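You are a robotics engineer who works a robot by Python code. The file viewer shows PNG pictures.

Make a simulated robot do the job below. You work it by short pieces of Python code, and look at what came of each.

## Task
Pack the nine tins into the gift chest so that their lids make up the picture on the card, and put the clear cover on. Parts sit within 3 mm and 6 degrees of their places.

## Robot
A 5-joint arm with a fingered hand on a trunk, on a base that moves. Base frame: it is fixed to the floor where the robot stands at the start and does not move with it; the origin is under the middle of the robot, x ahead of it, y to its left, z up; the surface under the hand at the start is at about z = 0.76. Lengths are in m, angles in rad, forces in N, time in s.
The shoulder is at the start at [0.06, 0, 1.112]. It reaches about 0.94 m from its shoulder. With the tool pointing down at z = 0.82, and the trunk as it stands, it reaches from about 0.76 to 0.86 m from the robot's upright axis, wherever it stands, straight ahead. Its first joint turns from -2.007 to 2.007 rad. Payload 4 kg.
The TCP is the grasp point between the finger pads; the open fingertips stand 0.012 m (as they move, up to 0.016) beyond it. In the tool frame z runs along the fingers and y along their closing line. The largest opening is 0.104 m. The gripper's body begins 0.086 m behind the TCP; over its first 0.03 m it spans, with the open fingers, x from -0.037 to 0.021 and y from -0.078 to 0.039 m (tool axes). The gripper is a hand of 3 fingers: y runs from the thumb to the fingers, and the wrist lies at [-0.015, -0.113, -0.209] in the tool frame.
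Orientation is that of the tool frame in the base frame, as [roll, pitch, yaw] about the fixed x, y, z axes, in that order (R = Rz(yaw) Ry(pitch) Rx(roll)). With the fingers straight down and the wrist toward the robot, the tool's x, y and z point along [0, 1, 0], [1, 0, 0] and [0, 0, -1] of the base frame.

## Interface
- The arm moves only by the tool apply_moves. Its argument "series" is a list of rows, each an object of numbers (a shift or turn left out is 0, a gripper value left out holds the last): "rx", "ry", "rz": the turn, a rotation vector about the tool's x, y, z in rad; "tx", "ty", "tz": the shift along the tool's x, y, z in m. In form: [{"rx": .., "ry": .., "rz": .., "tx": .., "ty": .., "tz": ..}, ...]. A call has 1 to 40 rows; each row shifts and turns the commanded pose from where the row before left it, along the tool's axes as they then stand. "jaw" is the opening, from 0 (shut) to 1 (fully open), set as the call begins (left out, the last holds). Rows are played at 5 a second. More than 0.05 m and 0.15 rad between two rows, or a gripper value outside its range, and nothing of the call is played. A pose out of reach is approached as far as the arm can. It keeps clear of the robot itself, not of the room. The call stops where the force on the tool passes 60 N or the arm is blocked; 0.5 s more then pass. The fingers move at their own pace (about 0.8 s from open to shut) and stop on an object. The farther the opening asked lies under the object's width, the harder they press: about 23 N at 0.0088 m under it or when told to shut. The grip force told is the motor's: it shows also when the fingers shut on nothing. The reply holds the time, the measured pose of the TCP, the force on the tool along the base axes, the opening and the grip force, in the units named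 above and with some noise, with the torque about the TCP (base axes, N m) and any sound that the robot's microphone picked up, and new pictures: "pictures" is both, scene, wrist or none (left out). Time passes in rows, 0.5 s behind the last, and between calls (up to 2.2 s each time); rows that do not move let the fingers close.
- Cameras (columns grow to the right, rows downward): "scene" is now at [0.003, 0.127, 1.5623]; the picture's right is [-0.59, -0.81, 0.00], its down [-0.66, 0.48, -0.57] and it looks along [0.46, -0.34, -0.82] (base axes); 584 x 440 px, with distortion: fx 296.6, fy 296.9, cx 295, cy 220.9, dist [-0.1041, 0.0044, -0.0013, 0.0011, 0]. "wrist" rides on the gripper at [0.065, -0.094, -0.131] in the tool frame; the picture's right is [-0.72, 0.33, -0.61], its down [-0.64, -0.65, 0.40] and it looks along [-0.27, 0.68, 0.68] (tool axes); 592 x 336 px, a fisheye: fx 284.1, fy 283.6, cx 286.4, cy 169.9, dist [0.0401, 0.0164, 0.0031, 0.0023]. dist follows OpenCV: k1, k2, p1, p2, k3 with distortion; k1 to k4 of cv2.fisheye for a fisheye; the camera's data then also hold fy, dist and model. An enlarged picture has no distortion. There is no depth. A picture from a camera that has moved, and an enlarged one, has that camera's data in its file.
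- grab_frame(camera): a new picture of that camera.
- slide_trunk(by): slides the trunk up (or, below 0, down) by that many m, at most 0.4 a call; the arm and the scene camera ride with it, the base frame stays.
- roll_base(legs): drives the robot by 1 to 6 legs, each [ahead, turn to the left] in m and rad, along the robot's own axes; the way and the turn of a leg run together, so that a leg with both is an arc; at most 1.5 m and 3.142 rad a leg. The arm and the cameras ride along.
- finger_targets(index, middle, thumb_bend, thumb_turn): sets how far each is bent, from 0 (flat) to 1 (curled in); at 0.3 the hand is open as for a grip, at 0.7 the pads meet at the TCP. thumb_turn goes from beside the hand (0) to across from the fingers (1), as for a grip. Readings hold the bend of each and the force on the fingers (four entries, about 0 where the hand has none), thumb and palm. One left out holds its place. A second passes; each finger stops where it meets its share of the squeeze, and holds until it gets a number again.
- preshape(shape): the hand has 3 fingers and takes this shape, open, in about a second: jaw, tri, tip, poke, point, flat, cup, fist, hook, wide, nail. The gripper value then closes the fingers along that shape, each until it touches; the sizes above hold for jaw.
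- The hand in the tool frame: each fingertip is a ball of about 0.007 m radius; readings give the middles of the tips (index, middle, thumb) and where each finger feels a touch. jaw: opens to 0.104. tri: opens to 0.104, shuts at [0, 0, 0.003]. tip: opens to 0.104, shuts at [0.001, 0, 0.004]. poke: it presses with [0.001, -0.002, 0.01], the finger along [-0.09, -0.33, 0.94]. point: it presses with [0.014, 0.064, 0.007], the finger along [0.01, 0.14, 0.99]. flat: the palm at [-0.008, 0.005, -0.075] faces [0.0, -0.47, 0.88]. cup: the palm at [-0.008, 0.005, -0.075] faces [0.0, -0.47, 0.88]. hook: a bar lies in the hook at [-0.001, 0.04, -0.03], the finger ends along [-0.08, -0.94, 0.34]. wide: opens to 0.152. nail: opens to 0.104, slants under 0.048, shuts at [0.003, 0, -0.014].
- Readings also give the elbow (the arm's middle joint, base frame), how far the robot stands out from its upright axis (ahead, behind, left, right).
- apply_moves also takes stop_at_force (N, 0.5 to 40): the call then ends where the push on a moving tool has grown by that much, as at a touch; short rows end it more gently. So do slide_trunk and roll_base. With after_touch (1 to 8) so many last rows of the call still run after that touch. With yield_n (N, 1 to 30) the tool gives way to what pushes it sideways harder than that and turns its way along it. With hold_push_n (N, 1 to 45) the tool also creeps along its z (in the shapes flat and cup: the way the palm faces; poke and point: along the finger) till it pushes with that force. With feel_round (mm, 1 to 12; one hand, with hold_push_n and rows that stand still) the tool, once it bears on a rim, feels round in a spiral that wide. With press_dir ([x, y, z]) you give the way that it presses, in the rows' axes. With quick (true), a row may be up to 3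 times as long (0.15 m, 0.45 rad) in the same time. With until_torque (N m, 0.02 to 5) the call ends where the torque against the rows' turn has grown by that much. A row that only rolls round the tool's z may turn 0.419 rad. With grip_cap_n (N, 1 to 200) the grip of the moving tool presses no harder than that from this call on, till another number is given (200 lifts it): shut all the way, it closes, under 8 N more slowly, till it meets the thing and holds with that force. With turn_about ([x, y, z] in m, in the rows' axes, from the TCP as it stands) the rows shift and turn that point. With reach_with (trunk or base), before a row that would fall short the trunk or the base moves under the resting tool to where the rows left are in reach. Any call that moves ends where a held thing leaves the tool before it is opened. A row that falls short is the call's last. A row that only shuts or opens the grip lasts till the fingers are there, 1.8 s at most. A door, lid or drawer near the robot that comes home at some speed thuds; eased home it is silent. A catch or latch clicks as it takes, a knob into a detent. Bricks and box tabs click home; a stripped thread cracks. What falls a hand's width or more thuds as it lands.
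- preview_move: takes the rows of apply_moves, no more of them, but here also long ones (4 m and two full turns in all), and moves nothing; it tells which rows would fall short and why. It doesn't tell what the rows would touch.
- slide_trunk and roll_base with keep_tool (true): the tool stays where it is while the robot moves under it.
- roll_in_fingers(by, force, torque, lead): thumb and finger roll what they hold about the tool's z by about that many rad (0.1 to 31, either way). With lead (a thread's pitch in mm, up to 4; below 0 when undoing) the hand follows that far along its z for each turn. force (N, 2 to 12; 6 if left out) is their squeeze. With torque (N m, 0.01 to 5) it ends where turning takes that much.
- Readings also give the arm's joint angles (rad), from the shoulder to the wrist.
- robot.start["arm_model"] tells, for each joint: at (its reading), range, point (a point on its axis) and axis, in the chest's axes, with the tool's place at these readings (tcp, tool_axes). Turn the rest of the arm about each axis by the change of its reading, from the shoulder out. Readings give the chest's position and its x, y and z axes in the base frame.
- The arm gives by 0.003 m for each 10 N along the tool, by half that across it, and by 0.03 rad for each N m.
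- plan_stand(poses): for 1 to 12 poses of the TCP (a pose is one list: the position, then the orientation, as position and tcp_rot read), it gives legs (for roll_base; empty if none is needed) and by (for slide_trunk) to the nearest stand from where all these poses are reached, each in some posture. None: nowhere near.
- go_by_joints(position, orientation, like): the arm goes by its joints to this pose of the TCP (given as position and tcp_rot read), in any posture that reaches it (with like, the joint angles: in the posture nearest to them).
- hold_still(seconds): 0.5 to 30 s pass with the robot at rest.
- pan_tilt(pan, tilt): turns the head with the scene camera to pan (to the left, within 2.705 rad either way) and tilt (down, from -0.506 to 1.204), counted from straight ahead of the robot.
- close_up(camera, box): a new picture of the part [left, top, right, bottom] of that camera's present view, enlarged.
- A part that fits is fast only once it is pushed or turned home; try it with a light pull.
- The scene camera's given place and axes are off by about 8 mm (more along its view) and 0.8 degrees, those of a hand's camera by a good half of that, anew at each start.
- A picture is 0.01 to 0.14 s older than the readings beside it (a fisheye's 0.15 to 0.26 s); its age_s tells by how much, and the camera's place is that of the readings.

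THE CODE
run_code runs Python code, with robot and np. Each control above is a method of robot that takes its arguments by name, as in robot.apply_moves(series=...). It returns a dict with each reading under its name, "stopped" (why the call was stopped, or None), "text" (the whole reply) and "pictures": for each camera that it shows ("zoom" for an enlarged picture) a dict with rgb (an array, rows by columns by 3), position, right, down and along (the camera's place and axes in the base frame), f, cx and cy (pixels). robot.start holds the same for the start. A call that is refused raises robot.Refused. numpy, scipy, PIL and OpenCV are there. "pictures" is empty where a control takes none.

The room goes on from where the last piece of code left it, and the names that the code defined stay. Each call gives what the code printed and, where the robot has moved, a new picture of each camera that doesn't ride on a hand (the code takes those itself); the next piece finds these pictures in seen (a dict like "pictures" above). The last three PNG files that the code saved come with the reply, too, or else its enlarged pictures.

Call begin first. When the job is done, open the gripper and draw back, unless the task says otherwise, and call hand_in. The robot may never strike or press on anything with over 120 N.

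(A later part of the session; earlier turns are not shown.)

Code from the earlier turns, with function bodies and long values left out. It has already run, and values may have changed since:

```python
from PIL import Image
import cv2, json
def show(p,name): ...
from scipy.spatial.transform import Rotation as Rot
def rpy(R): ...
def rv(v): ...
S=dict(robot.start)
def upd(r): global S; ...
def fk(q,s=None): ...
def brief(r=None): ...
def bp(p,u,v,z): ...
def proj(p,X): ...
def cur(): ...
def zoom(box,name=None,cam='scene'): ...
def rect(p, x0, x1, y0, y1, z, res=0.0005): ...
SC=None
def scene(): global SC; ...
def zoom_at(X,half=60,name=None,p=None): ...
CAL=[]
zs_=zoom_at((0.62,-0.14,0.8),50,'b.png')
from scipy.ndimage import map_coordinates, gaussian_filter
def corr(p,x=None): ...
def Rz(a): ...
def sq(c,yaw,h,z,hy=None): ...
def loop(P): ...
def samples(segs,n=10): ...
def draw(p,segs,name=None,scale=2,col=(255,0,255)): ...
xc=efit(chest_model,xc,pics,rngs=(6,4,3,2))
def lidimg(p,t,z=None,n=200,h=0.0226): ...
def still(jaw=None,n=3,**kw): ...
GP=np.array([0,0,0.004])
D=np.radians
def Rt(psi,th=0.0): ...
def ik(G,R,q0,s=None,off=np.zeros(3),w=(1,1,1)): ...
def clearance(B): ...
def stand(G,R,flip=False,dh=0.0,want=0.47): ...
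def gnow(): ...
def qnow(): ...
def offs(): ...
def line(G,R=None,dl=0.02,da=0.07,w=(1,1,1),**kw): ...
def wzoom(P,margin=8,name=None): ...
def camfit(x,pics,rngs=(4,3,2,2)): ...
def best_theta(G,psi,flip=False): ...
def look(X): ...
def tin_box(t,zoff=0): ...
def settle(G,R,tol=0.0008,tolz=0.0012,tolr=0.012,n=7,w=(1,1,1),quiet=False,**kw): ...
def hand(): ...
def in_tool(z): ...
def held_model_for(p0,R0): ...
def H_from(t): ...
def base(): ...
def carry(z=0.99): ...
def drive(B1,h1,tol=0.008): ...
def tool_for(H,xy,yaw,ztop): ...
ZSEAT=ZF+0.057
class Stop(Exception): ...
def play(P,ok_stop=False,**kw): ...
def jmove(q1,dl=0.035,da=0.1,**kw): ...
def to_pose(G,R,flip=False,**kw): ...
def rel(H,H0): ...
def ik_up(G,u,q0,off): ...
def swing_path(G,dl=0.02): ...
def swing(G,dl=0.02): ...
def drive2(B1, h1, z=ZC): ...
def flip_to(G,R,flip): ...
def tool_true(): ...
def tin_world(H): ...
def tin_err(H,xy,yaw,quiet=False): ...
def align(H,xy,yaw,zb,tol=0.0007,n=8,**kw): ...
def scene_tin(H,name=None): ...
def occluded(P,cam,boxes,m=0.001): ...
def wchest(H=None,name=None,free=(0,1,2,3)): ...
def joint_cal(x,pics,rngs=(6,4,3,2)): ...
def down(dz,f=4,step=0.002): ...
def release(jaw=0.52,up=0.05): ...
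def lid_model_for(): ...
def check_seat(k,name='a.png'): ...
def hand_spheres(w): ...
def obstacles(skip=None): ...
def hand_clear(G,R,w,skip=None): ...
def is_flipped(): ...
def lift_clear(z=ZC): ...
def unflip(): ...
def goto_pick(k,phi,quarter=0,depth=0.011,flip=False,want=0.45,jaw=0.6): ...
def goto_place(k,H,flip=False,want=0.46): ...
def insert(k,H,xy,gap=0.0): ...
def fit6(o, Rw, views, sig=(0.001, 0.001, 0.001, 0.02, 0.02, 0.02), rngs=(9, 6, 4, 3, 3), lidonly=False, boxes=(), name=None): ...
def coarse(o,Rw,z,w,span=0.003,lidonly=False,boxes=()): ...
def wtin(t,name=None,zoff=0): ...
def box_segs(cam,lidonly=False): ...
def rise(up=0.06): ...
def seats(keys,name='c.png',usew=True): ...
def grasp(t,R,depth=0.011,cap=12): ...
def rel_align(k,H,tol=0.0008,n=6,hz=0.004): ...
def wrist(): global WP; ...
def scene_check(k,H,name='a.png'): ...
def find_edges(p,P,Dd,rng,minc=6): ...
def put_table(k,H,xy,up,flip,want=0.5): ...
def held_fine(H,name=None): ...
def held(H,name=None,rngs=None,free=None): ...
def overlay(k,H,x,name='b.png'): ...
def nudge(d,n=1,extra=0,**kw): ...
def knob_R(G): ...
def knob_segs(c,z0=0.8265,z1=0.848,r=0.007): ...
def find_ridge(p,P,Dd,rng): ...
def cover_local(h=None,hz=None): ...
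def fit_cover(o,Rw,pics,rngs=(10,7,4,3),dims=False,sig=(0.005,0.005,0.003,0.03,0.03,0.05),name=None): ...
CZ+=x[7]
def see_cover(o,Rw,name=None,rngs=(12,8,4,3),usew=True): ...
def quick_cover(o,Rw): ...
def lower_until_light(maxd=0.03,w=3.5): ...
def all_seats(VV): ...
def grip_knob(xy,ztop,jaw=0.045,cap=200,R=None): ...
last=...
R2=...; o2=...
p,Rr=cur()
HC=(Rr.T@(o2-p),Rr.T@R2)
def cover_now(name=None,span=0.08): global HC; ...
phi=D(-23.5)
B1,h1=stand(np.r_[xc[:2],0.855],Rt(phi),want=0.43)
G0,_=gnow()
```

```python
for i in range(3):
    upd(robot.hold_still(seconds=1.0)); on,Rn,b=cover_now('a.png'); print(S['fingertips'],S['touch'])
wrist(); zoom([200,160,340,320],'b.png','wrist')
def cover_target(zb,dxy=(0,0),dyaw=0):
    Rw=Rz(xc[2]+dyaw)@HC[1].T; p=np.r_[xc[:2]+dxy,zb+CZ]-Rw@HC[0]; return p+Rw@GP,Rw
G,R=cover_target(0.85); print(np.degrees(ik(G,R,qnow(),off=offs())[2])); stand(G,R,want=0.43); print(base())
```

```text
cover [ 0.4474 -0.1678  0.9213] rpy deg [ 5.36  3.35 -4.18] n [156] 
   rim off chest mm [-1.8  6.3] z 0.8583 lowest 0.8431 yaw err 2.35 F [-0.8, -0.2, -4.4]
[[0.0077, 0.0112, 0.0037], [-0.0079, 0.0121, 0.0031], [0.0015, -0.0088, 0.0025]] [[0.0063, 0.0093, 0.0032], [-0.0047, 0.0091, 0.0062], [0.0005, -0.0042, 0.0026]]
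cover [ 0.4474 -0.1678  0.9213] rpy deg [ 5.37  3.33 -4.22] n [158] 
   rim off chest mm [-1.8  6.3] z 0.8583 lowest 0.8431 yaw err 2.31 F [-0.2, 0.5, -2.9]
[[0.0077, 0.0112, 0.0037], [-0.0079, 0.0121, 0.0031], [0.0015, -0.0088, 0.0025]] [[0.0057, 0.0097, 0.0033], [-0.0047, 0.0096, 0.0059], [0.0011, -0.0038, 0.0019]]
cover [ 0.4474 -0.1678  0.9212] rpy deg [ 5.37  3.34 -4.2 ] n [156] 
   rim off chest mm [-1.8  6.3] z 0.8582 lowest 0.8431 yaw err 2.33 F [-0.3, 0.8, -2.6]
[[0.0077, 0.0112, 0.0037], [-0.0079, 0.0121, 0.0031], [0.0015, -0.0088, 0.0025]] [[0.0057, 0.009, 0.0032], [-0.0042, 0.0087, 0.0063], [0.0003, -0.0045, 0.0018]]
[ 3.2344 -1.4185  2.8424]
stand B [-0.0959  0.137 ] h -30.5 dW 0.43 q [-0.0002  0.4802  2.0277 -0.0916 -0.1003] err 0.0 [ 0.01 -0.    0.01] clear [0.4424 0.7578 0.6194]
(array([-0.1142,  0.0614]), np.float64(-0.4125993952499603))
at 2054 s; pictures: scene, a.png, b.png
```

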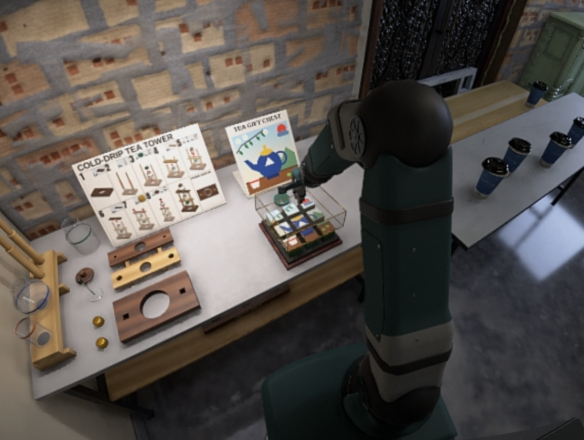

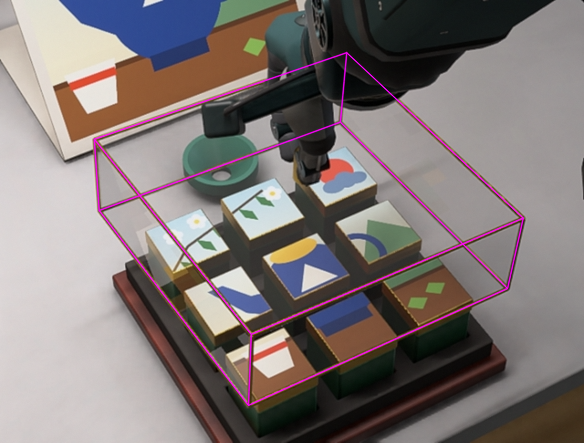

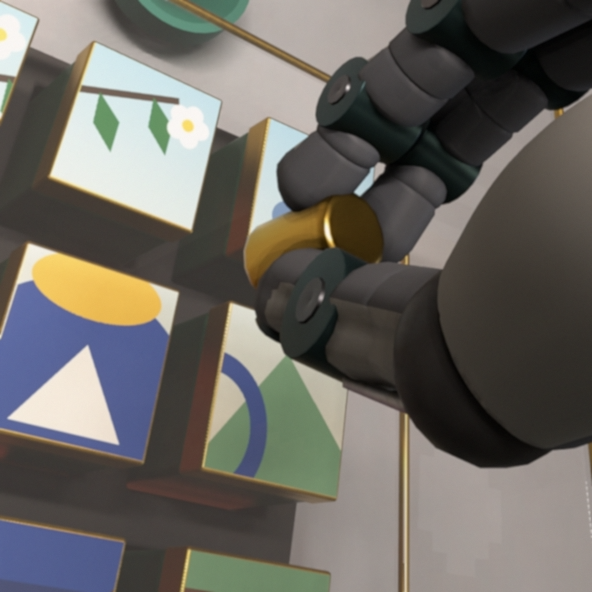

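```python
B1,h1=stand(G,R,want=0.43)
nudge([0,0,0.012],n=3); drive2(B1,h1,z=0.947); look(np.r_[xc[:2],0.82])
swing([xc[0],xc[1],0.94],dl=0.012); wrist(); hand(); on,Rn,b=cover_now('a.png',span=0.16)
G,R=cover_target(0.85); print(np.degrees(ik(G,R,qnow(),off=offs())[2]))
```

```text
stand B [-0.0959  0.137 ] h -30.5 dW 0.43 q [-0.0002  0.4802  2.0277 -0.0916 -0.1003] err 0.0 [ 0.01 -0.    0.01] clear [0.4424 0.7578 0.6194]
drove: err mm [-0.4 -2.1] deg -0.08 grip 0.0113
grip 0.0118 18.4 ff [7.0, 9.4, 0.0, 0.0, 12.1, 0.0] tips [[0.0086, 0.0104, 0.0039], [-0.0095, 0.0124, 0.0027], [0.0, -0.0094, 0.0016]] F [0.1, 0.0, -3.7]
cover [ 0.4472 -0.1678  0.9241] rpy deg [ 6.61  5.23 -9.23] n [159] 
   rim off chest mm [-3.3  8.3] z 0.8614 lowest 0.8408 yaw err -2.7 F [0.1, 0.0, -3.7]
[ 0.9439 -0.5503  0.9596]
at 2097 s; pictures: scene, a.png
```

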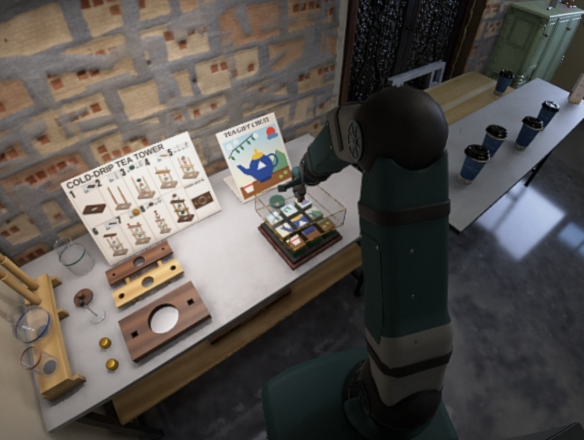

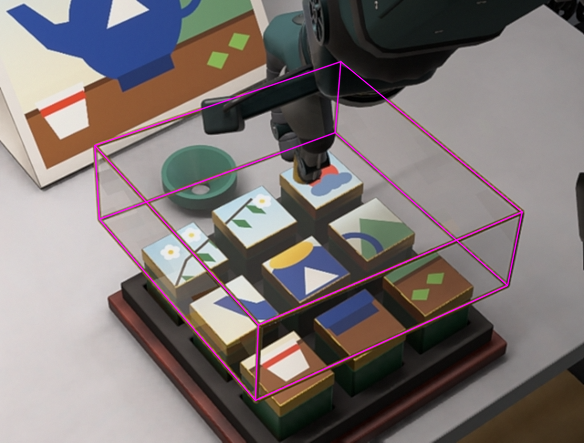

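```python
def cover_step(zb,gain=1.0):
    G,R=cover_target(zb); G0,R0=gnow()
    q,ep,er=ik(G,R,qnow(),off=offs(),w=(1,1,3)); Rq=fk(q)[1]
    # keep the rim's middle on target with the orientation that can be reached
    rim=HC[0]-CZ*HC[1][:,2]; G=np.r_[xc[:2],zb]-Rq@rim+Rq@GP
    if gain<1: G=G0+(G-G0)*gain; Rq=rv(gain*Rot.from_matrix(Rq@R0.T).as_rotvec())@R0
    return line(G,Rq,dl=0.006,da=0.03,stop_at_force=3)
for zb in (0.858,0.845,0.825,0.806):
    cover_step(zb); on,Rn,b=cover_now('a.png')
    assert np.linalg.norm(b[:2]-xc[:2])<0.007
hand()
```

```text
cover [ 0.4461 -0.168   0.9225] rpy deg [ 3.06 -0.66 -6.42] n [143] 
   rim off chest mm [1.3 3.3] z 0.8592 lowest 0.8527 yaw err 0.1 F [-0.3, -0.4, -2.9]
cover [ 0.4445 -0.1712  0.9082] rpy deg [ 2.12 -1.32 -6.17] n [142] 
   rim off chest mm [ 0.3 -1. ] z 0.8448 lowest 0.8388 yaw err 0.36 F [-0.7, 0.2, -3.6]
cover [ 0.4434 -0.171   0.8884] rpy deg [ 2.39 -0.77 -6.24] n [145] 
   rim off chest mm [-1.4 -0.5] z 0.825 lowest 0.8195 yaw err 0.29 F [0.9, -1.0, -3.5]
cover [ 0.4447 -0.1705  0.8698] rpy deg [ 2.48 -0.98 -6.63] n [134] 
   rim off chest mm [0.2 0.1] z 0.8064 lowest 0.8004 yaw err -0.11 F [0.0, -0.2, -4.0]
grip 0.0112 17.7 ff [7.7, 11.0, 0.0, 0.0, 13.4, 0.0] tips [[0.0094, 0.0116, 0.0038], [-0.0079, 0.0117, 0.0032], [0.0013, -0.0085, 0.002]] F [0.0, -0.2, -4.0]
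at 2102 s; pictures: scene, a.png
```

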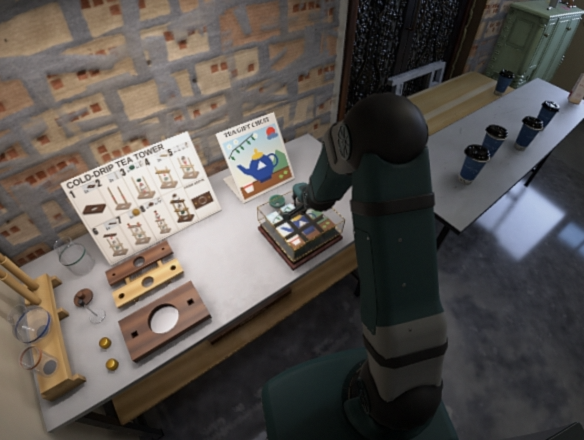

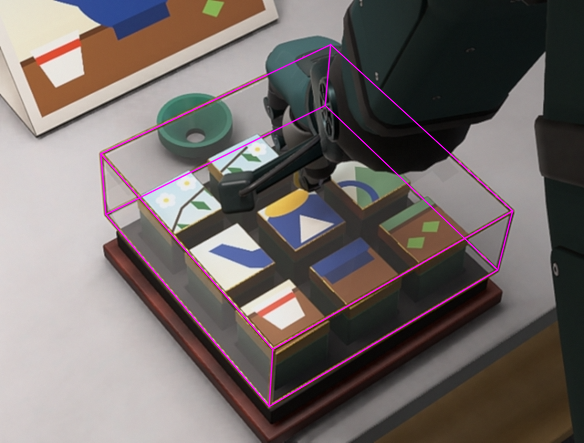

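```python
for i in range(5):
    on,Rn,b=cover_now('a.png')
    if np.abs(b[:2]-xc[:2]).max()<0.001 and abs(rpy(Rn)[2]-xc[2])<D(0.5): break
    cover_step(0.804,gain=0.7)
else: raise Stop('not aligned')
for dz in (0.008,0.006,0.006):
    r=nudge([0,0,-dz],n=3,stop_at_force=2.5); print(r['stopped'],r['force']); on,Rn,b=cover_now('a.png')
    if r['stopped'] or r['force'][2]>-1.5: break
hand()
```

```text
cover [ 0.4447 -0.1705  0.8696] rpy deg [ 2.52 -0.98 -6.62] n [134] 
   rim off chest mm [0.2 0.1] z 0.8062 lowest 0.8001 yaw err -0.1 F [0.0, -0.2, -4.0]
None [-0.3, 0.4, -3.2]
cover [ 0.4436 -0.1708  0.8619] rpy deg [ 2.85 -0.75 -6.79] n [136] 
   rim off chest mm [-1.2  0.2] z 0.7986 lowest 0.7923 yaw err -0.27 F [-0.3, 0.4, -3.2]
None [-0.5, 1.1, -3.5]
cover [ 0.444  -0.1709  0.8561] rpy deg [ 3.03 -0.69 -6.77] n [127] 
   rim off chest mm [-0.8  0.3] z 0.7928 lowest 0.7863 yaw err -0.24 F [-0.5, 1.1, -3.5]
None [0.0, 0.1, -4.4]
cover [ 0.4438 -0.1707  0.8494] rpy deg [ 2.8  -0.66 -7.08] n [126] 
   rim off chest mm [-1.   0.3] z 0.786 lowest 0.78 yaw err -0.56 F [0.0, 0.1, -4.4]
grip 0.012 18.8 ff [8.0, 10.4, 0.0, 0.0, 12.8, 0.1] tips [[0.0094, 0.0116, 0.0038], [-0.0079, 0.0117, 0.0032], [0.0011, -0.01, 0.0007]] F [0.0, 0.1, -4.4]
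at 2105 s; pictures: scene, a.png
```

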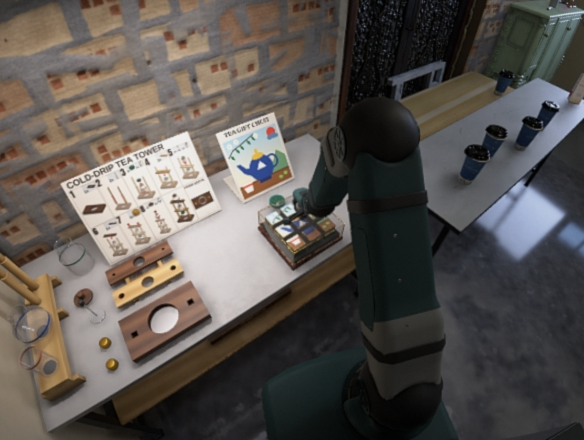

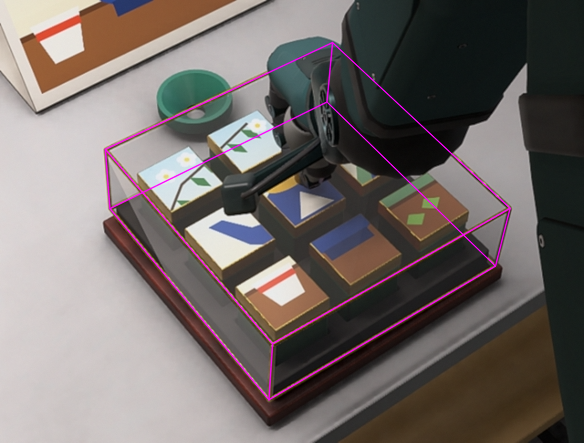

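```python
for i in range(9):
    e=xc[:2]-on[:2]; lat=np.clip(e*0.3,-0.0008,0.0008) if i>0 else np.zeros(2)
    r=nudge([*lat,-0.0018],n=1,extra=3,stop_at_force=6); f=r.get('mean force',r['force']); print('z',r['position'][2],'F',f,r['stopped']); on,Rn,b=cover_now('a.png',span=0.04)
    if f[2]>-0.3 or r['stopped']: break
```

```text
z 0.8661 F [0.51, -0.06, -3.56] None
cover [ 0.4439 -0.1706  0.8481] rpy deg [ 2.59 -0.22 -6.99] n [126] 
   rim off chest mm [-1.4  0.2] z 0.7848 lowest 0.7799 yaw err -0.46 F [0.2, 0.4, -2.7]
z 0.8649 F [-0.19, 0.43, -2.63] None
cover [ 0.4447 -0.1701  0.8462] rpy deg [ 1.92  0.25 -6.84] n [125] 
   rim off chest mm [-1.3  0. ] z 0.7829 lowest 0.7791 yaw err -0.32 F [0.1, 1.3, -3.1]
z 0.8626 F [0.38, 1.0, -2.58] None
cover [ 0.4444 -0.1695  0.844 ] rpy deg [ 0.78  0.15 -6.57] n [126] 
   rim off chest mm [-1.6 -0.7] z 0.7806 lowest 0.779 yaw err -0.05 F [-0.8, 1.2, -2.6]
z 0.8613 F [-0.15, 1.49, -1.11] None
cover [ 0.4451 -0.1691  0.843 ] rpy deg [ 0.22  0.12 -6.6 ] n [127] 
   rim off chest mm [-1.  -0.9] z 0.7795 lowest 0.779 yaw err -0.07 F [0.1, 2.4, -0.8]
z 0.8608 F [0.4, 1.82, 2.01] None
cover [ 0.445  -0.1689  0.8428] rpy deg [ 0.    0.14 -6.6 ] n [126] 
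   rim off chest mm [-1.1 -0.9] z 0.7794 lowest 0.7792 yaw err -0.08 F [0.2, 1.4, 3.4]
at 2111 s; pictures: scene, a.png
```

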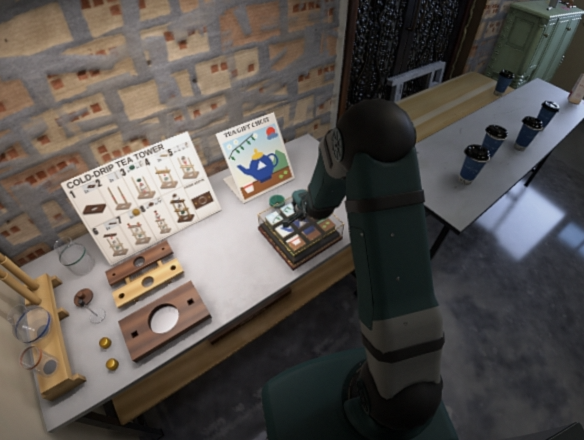

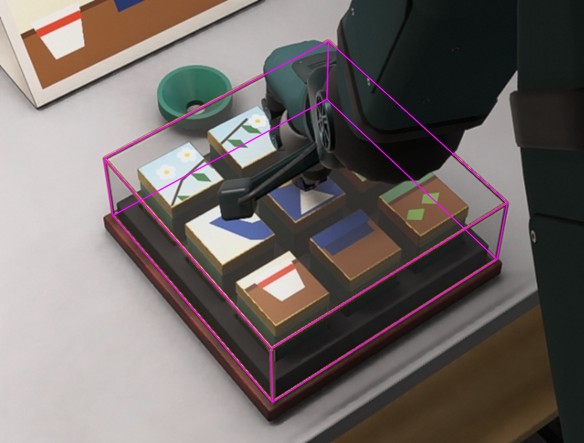

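```python
still(jaw=0.32,n=5); hand(); rise(0.09); still(jaw=1.0,n=3)
G0,_=gnow(); line([G0[0],G0[1],1.0],dl=0.02); q=qnow(); q[0]=0.95; jmove(q); look(np.r_[xc[:2],0.8]); wrist(); scene(); V3=corr(zoom_at(np.r_[xc[:2],0.81],58,'a.png'))
upd(robot.slide_trunk(by=0.3)); look(np.r_[xc[:2],0.8]); wrist(); scene(); V4=corr(zoom_at(np.r_[xc[:2],0.81],50,'b.png'))
upd(robot.slide_trunk(by=-0.3)); look(np.r_[xc[:2]+[0.1,0.15],0.8])
of,Rf,x=fit_cover(on,Rn,[V3,V4],rngs=(6,4,3)); print('cover off mm',((of[:2]-xc[:2])*1000).round(1),'yaw',np.degrees(rpy(Rf)[2]-xc[2]).round(2))
all_seats([V3,V4])
wrist(); scene()
Image.fromarray(np.hstack([draw(V3,loop(sq(xc[:2],xc[2],0.104,0.777))+loop(sq(xc[:2],xc[2],xc[6],xc[3])),scale=1),lidimg(V4,xc[:3],ZSEAT,443,0.11)])).save('c.png')
```

```text
grip 0.0333 0.0 ff [0.0, 0.0, 0.0, 0.0, 0.0, 0.0] tips [[0.0097, 0.0236, 0.0037], [-0.0075, 0.0238, 0.0035], [-0.0005, -0.0252, 0.0029]] F [-0.9, 0.0, 0.7]
cover [ 0.4444 -0.1687  0.8434] rpy deg [ 0.02  0.12 -6.59] n [150, 149] 
cover off mm [-1.5 -0.7] yaw -0.07
flowers  seat mm [-1.4 -0.2  1.1] deg [0.6 0.1 0.3]
branch   seat mm [-1.5  0.6  1.8] deg [ 0.6 -0.3 -0.6]
sun      seat mm [-0.2 -0.2  1.3] deg [0.9 0.  0.5]
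spout    seat mm [-1.9  0.5  1.3] deg [ 0.2 -0.5  0.5]
center   seat mm [-2.2  0.8  1.5] deg [-0.6 -1.3  0.3]
mount    seat mm [-0.1  1.4  1.3] deg [ 0.1 -0.5  0.7]
cup      seat mm [-2.1  1.3  1.4] deg [-0.1 -1.1  0.4]
foot     seat mm [-2.   1.   1.3] deg [-0.5 -1.4  0.4]
leaves   seat mm [-1.2  0.9  1.6] deg [-0.9 -1.2  0.5]
at 2136 s; pictures: scene, a.png, b.png, c.png
```

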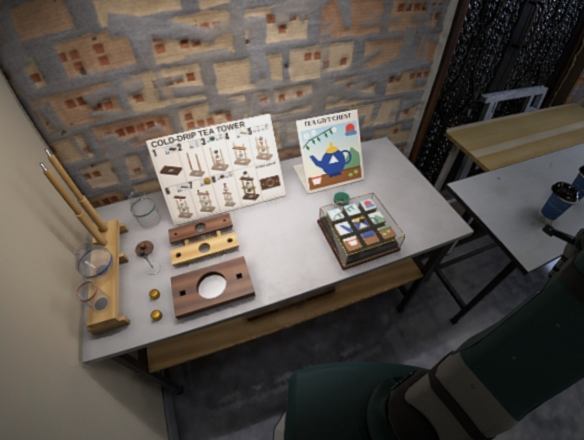

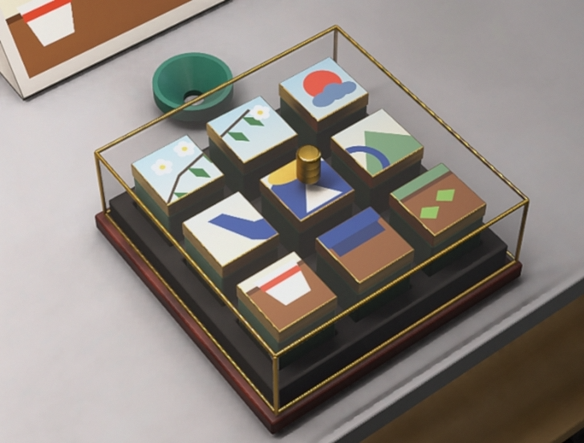

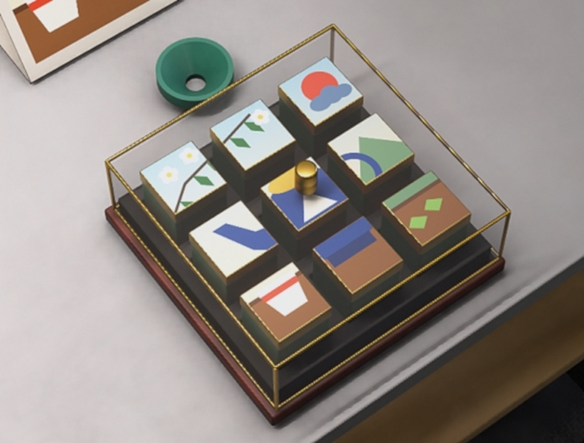

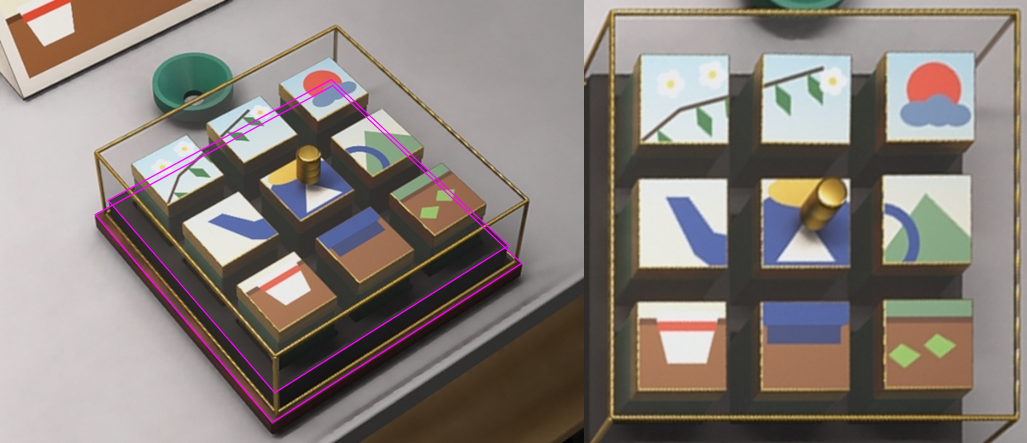

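```python
a=rect(corr(CAL[0]['p']),0.28,0.85,-0.6,0.72,0.77,0.0012); b=rect(corr(SC),0.28,0.85,-0.6,0.72,0.77,0.0012)
Image.fromarray(np.vstack([a,b])).save('a.png'); print('funnel',bp(V3,192,78,0.785),'was',bp(corr(zs_),427,197,0.785)); brief()
```

```text
funnel [ 0.6086 -0.2069  0.785 ] was [ 0.6087 -0.2071  0.785 ]
{'stopped': None, 'time_s': 2135.6, 'position': [0.0155, -0.4474, 1.0049], 'tcp_rot': [3.021, 0.041, 0.128], 'force': [0.0, 0.4, 0.1], 'grip_width': 0.1029, 'gripper_force': 0.0, 'joint angles': [0.953, 0.311, 0.0, 2.04, 0.0, 0.023, -0.059], 'robot x, y, heading': [-0.0944, 0.1375, -0.533]}
at 2136 s; pictures: a.png
```

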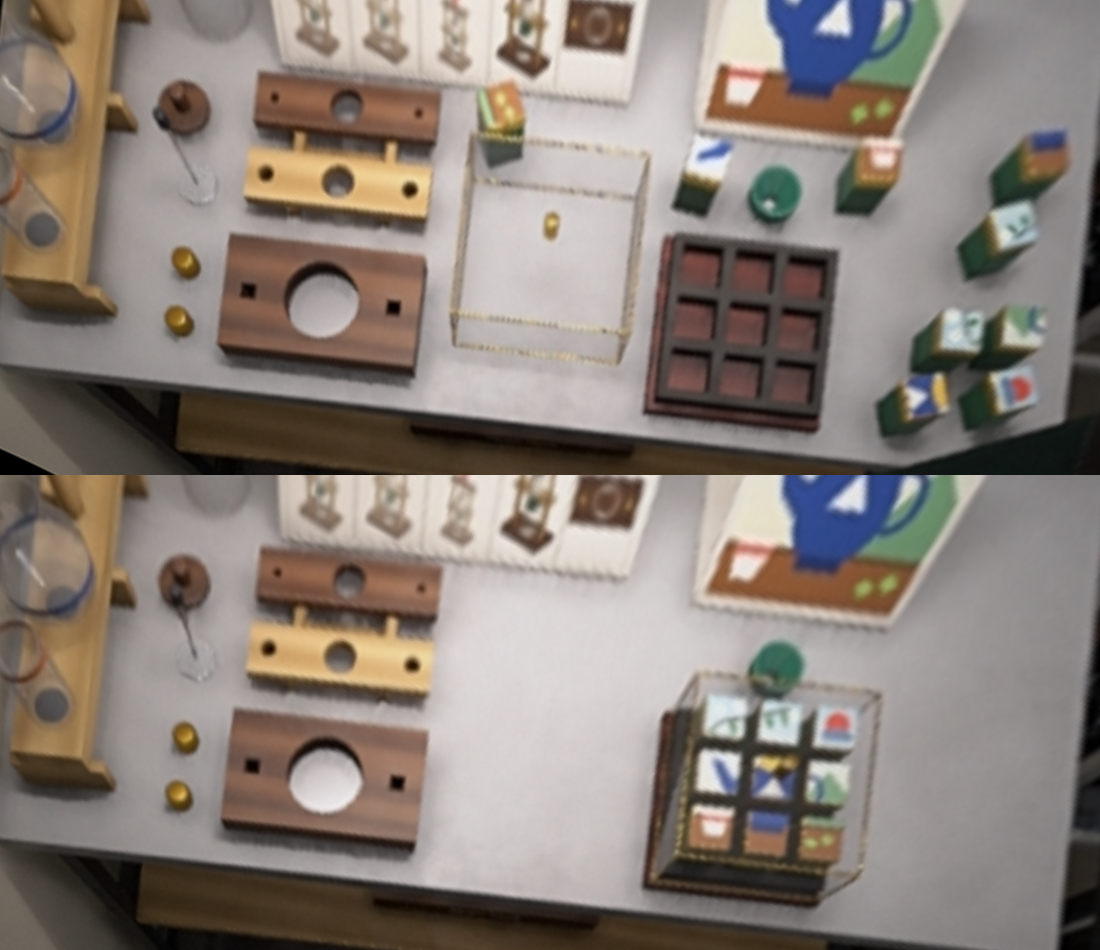

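Request:
hand_in()

```text
Handed in.
```

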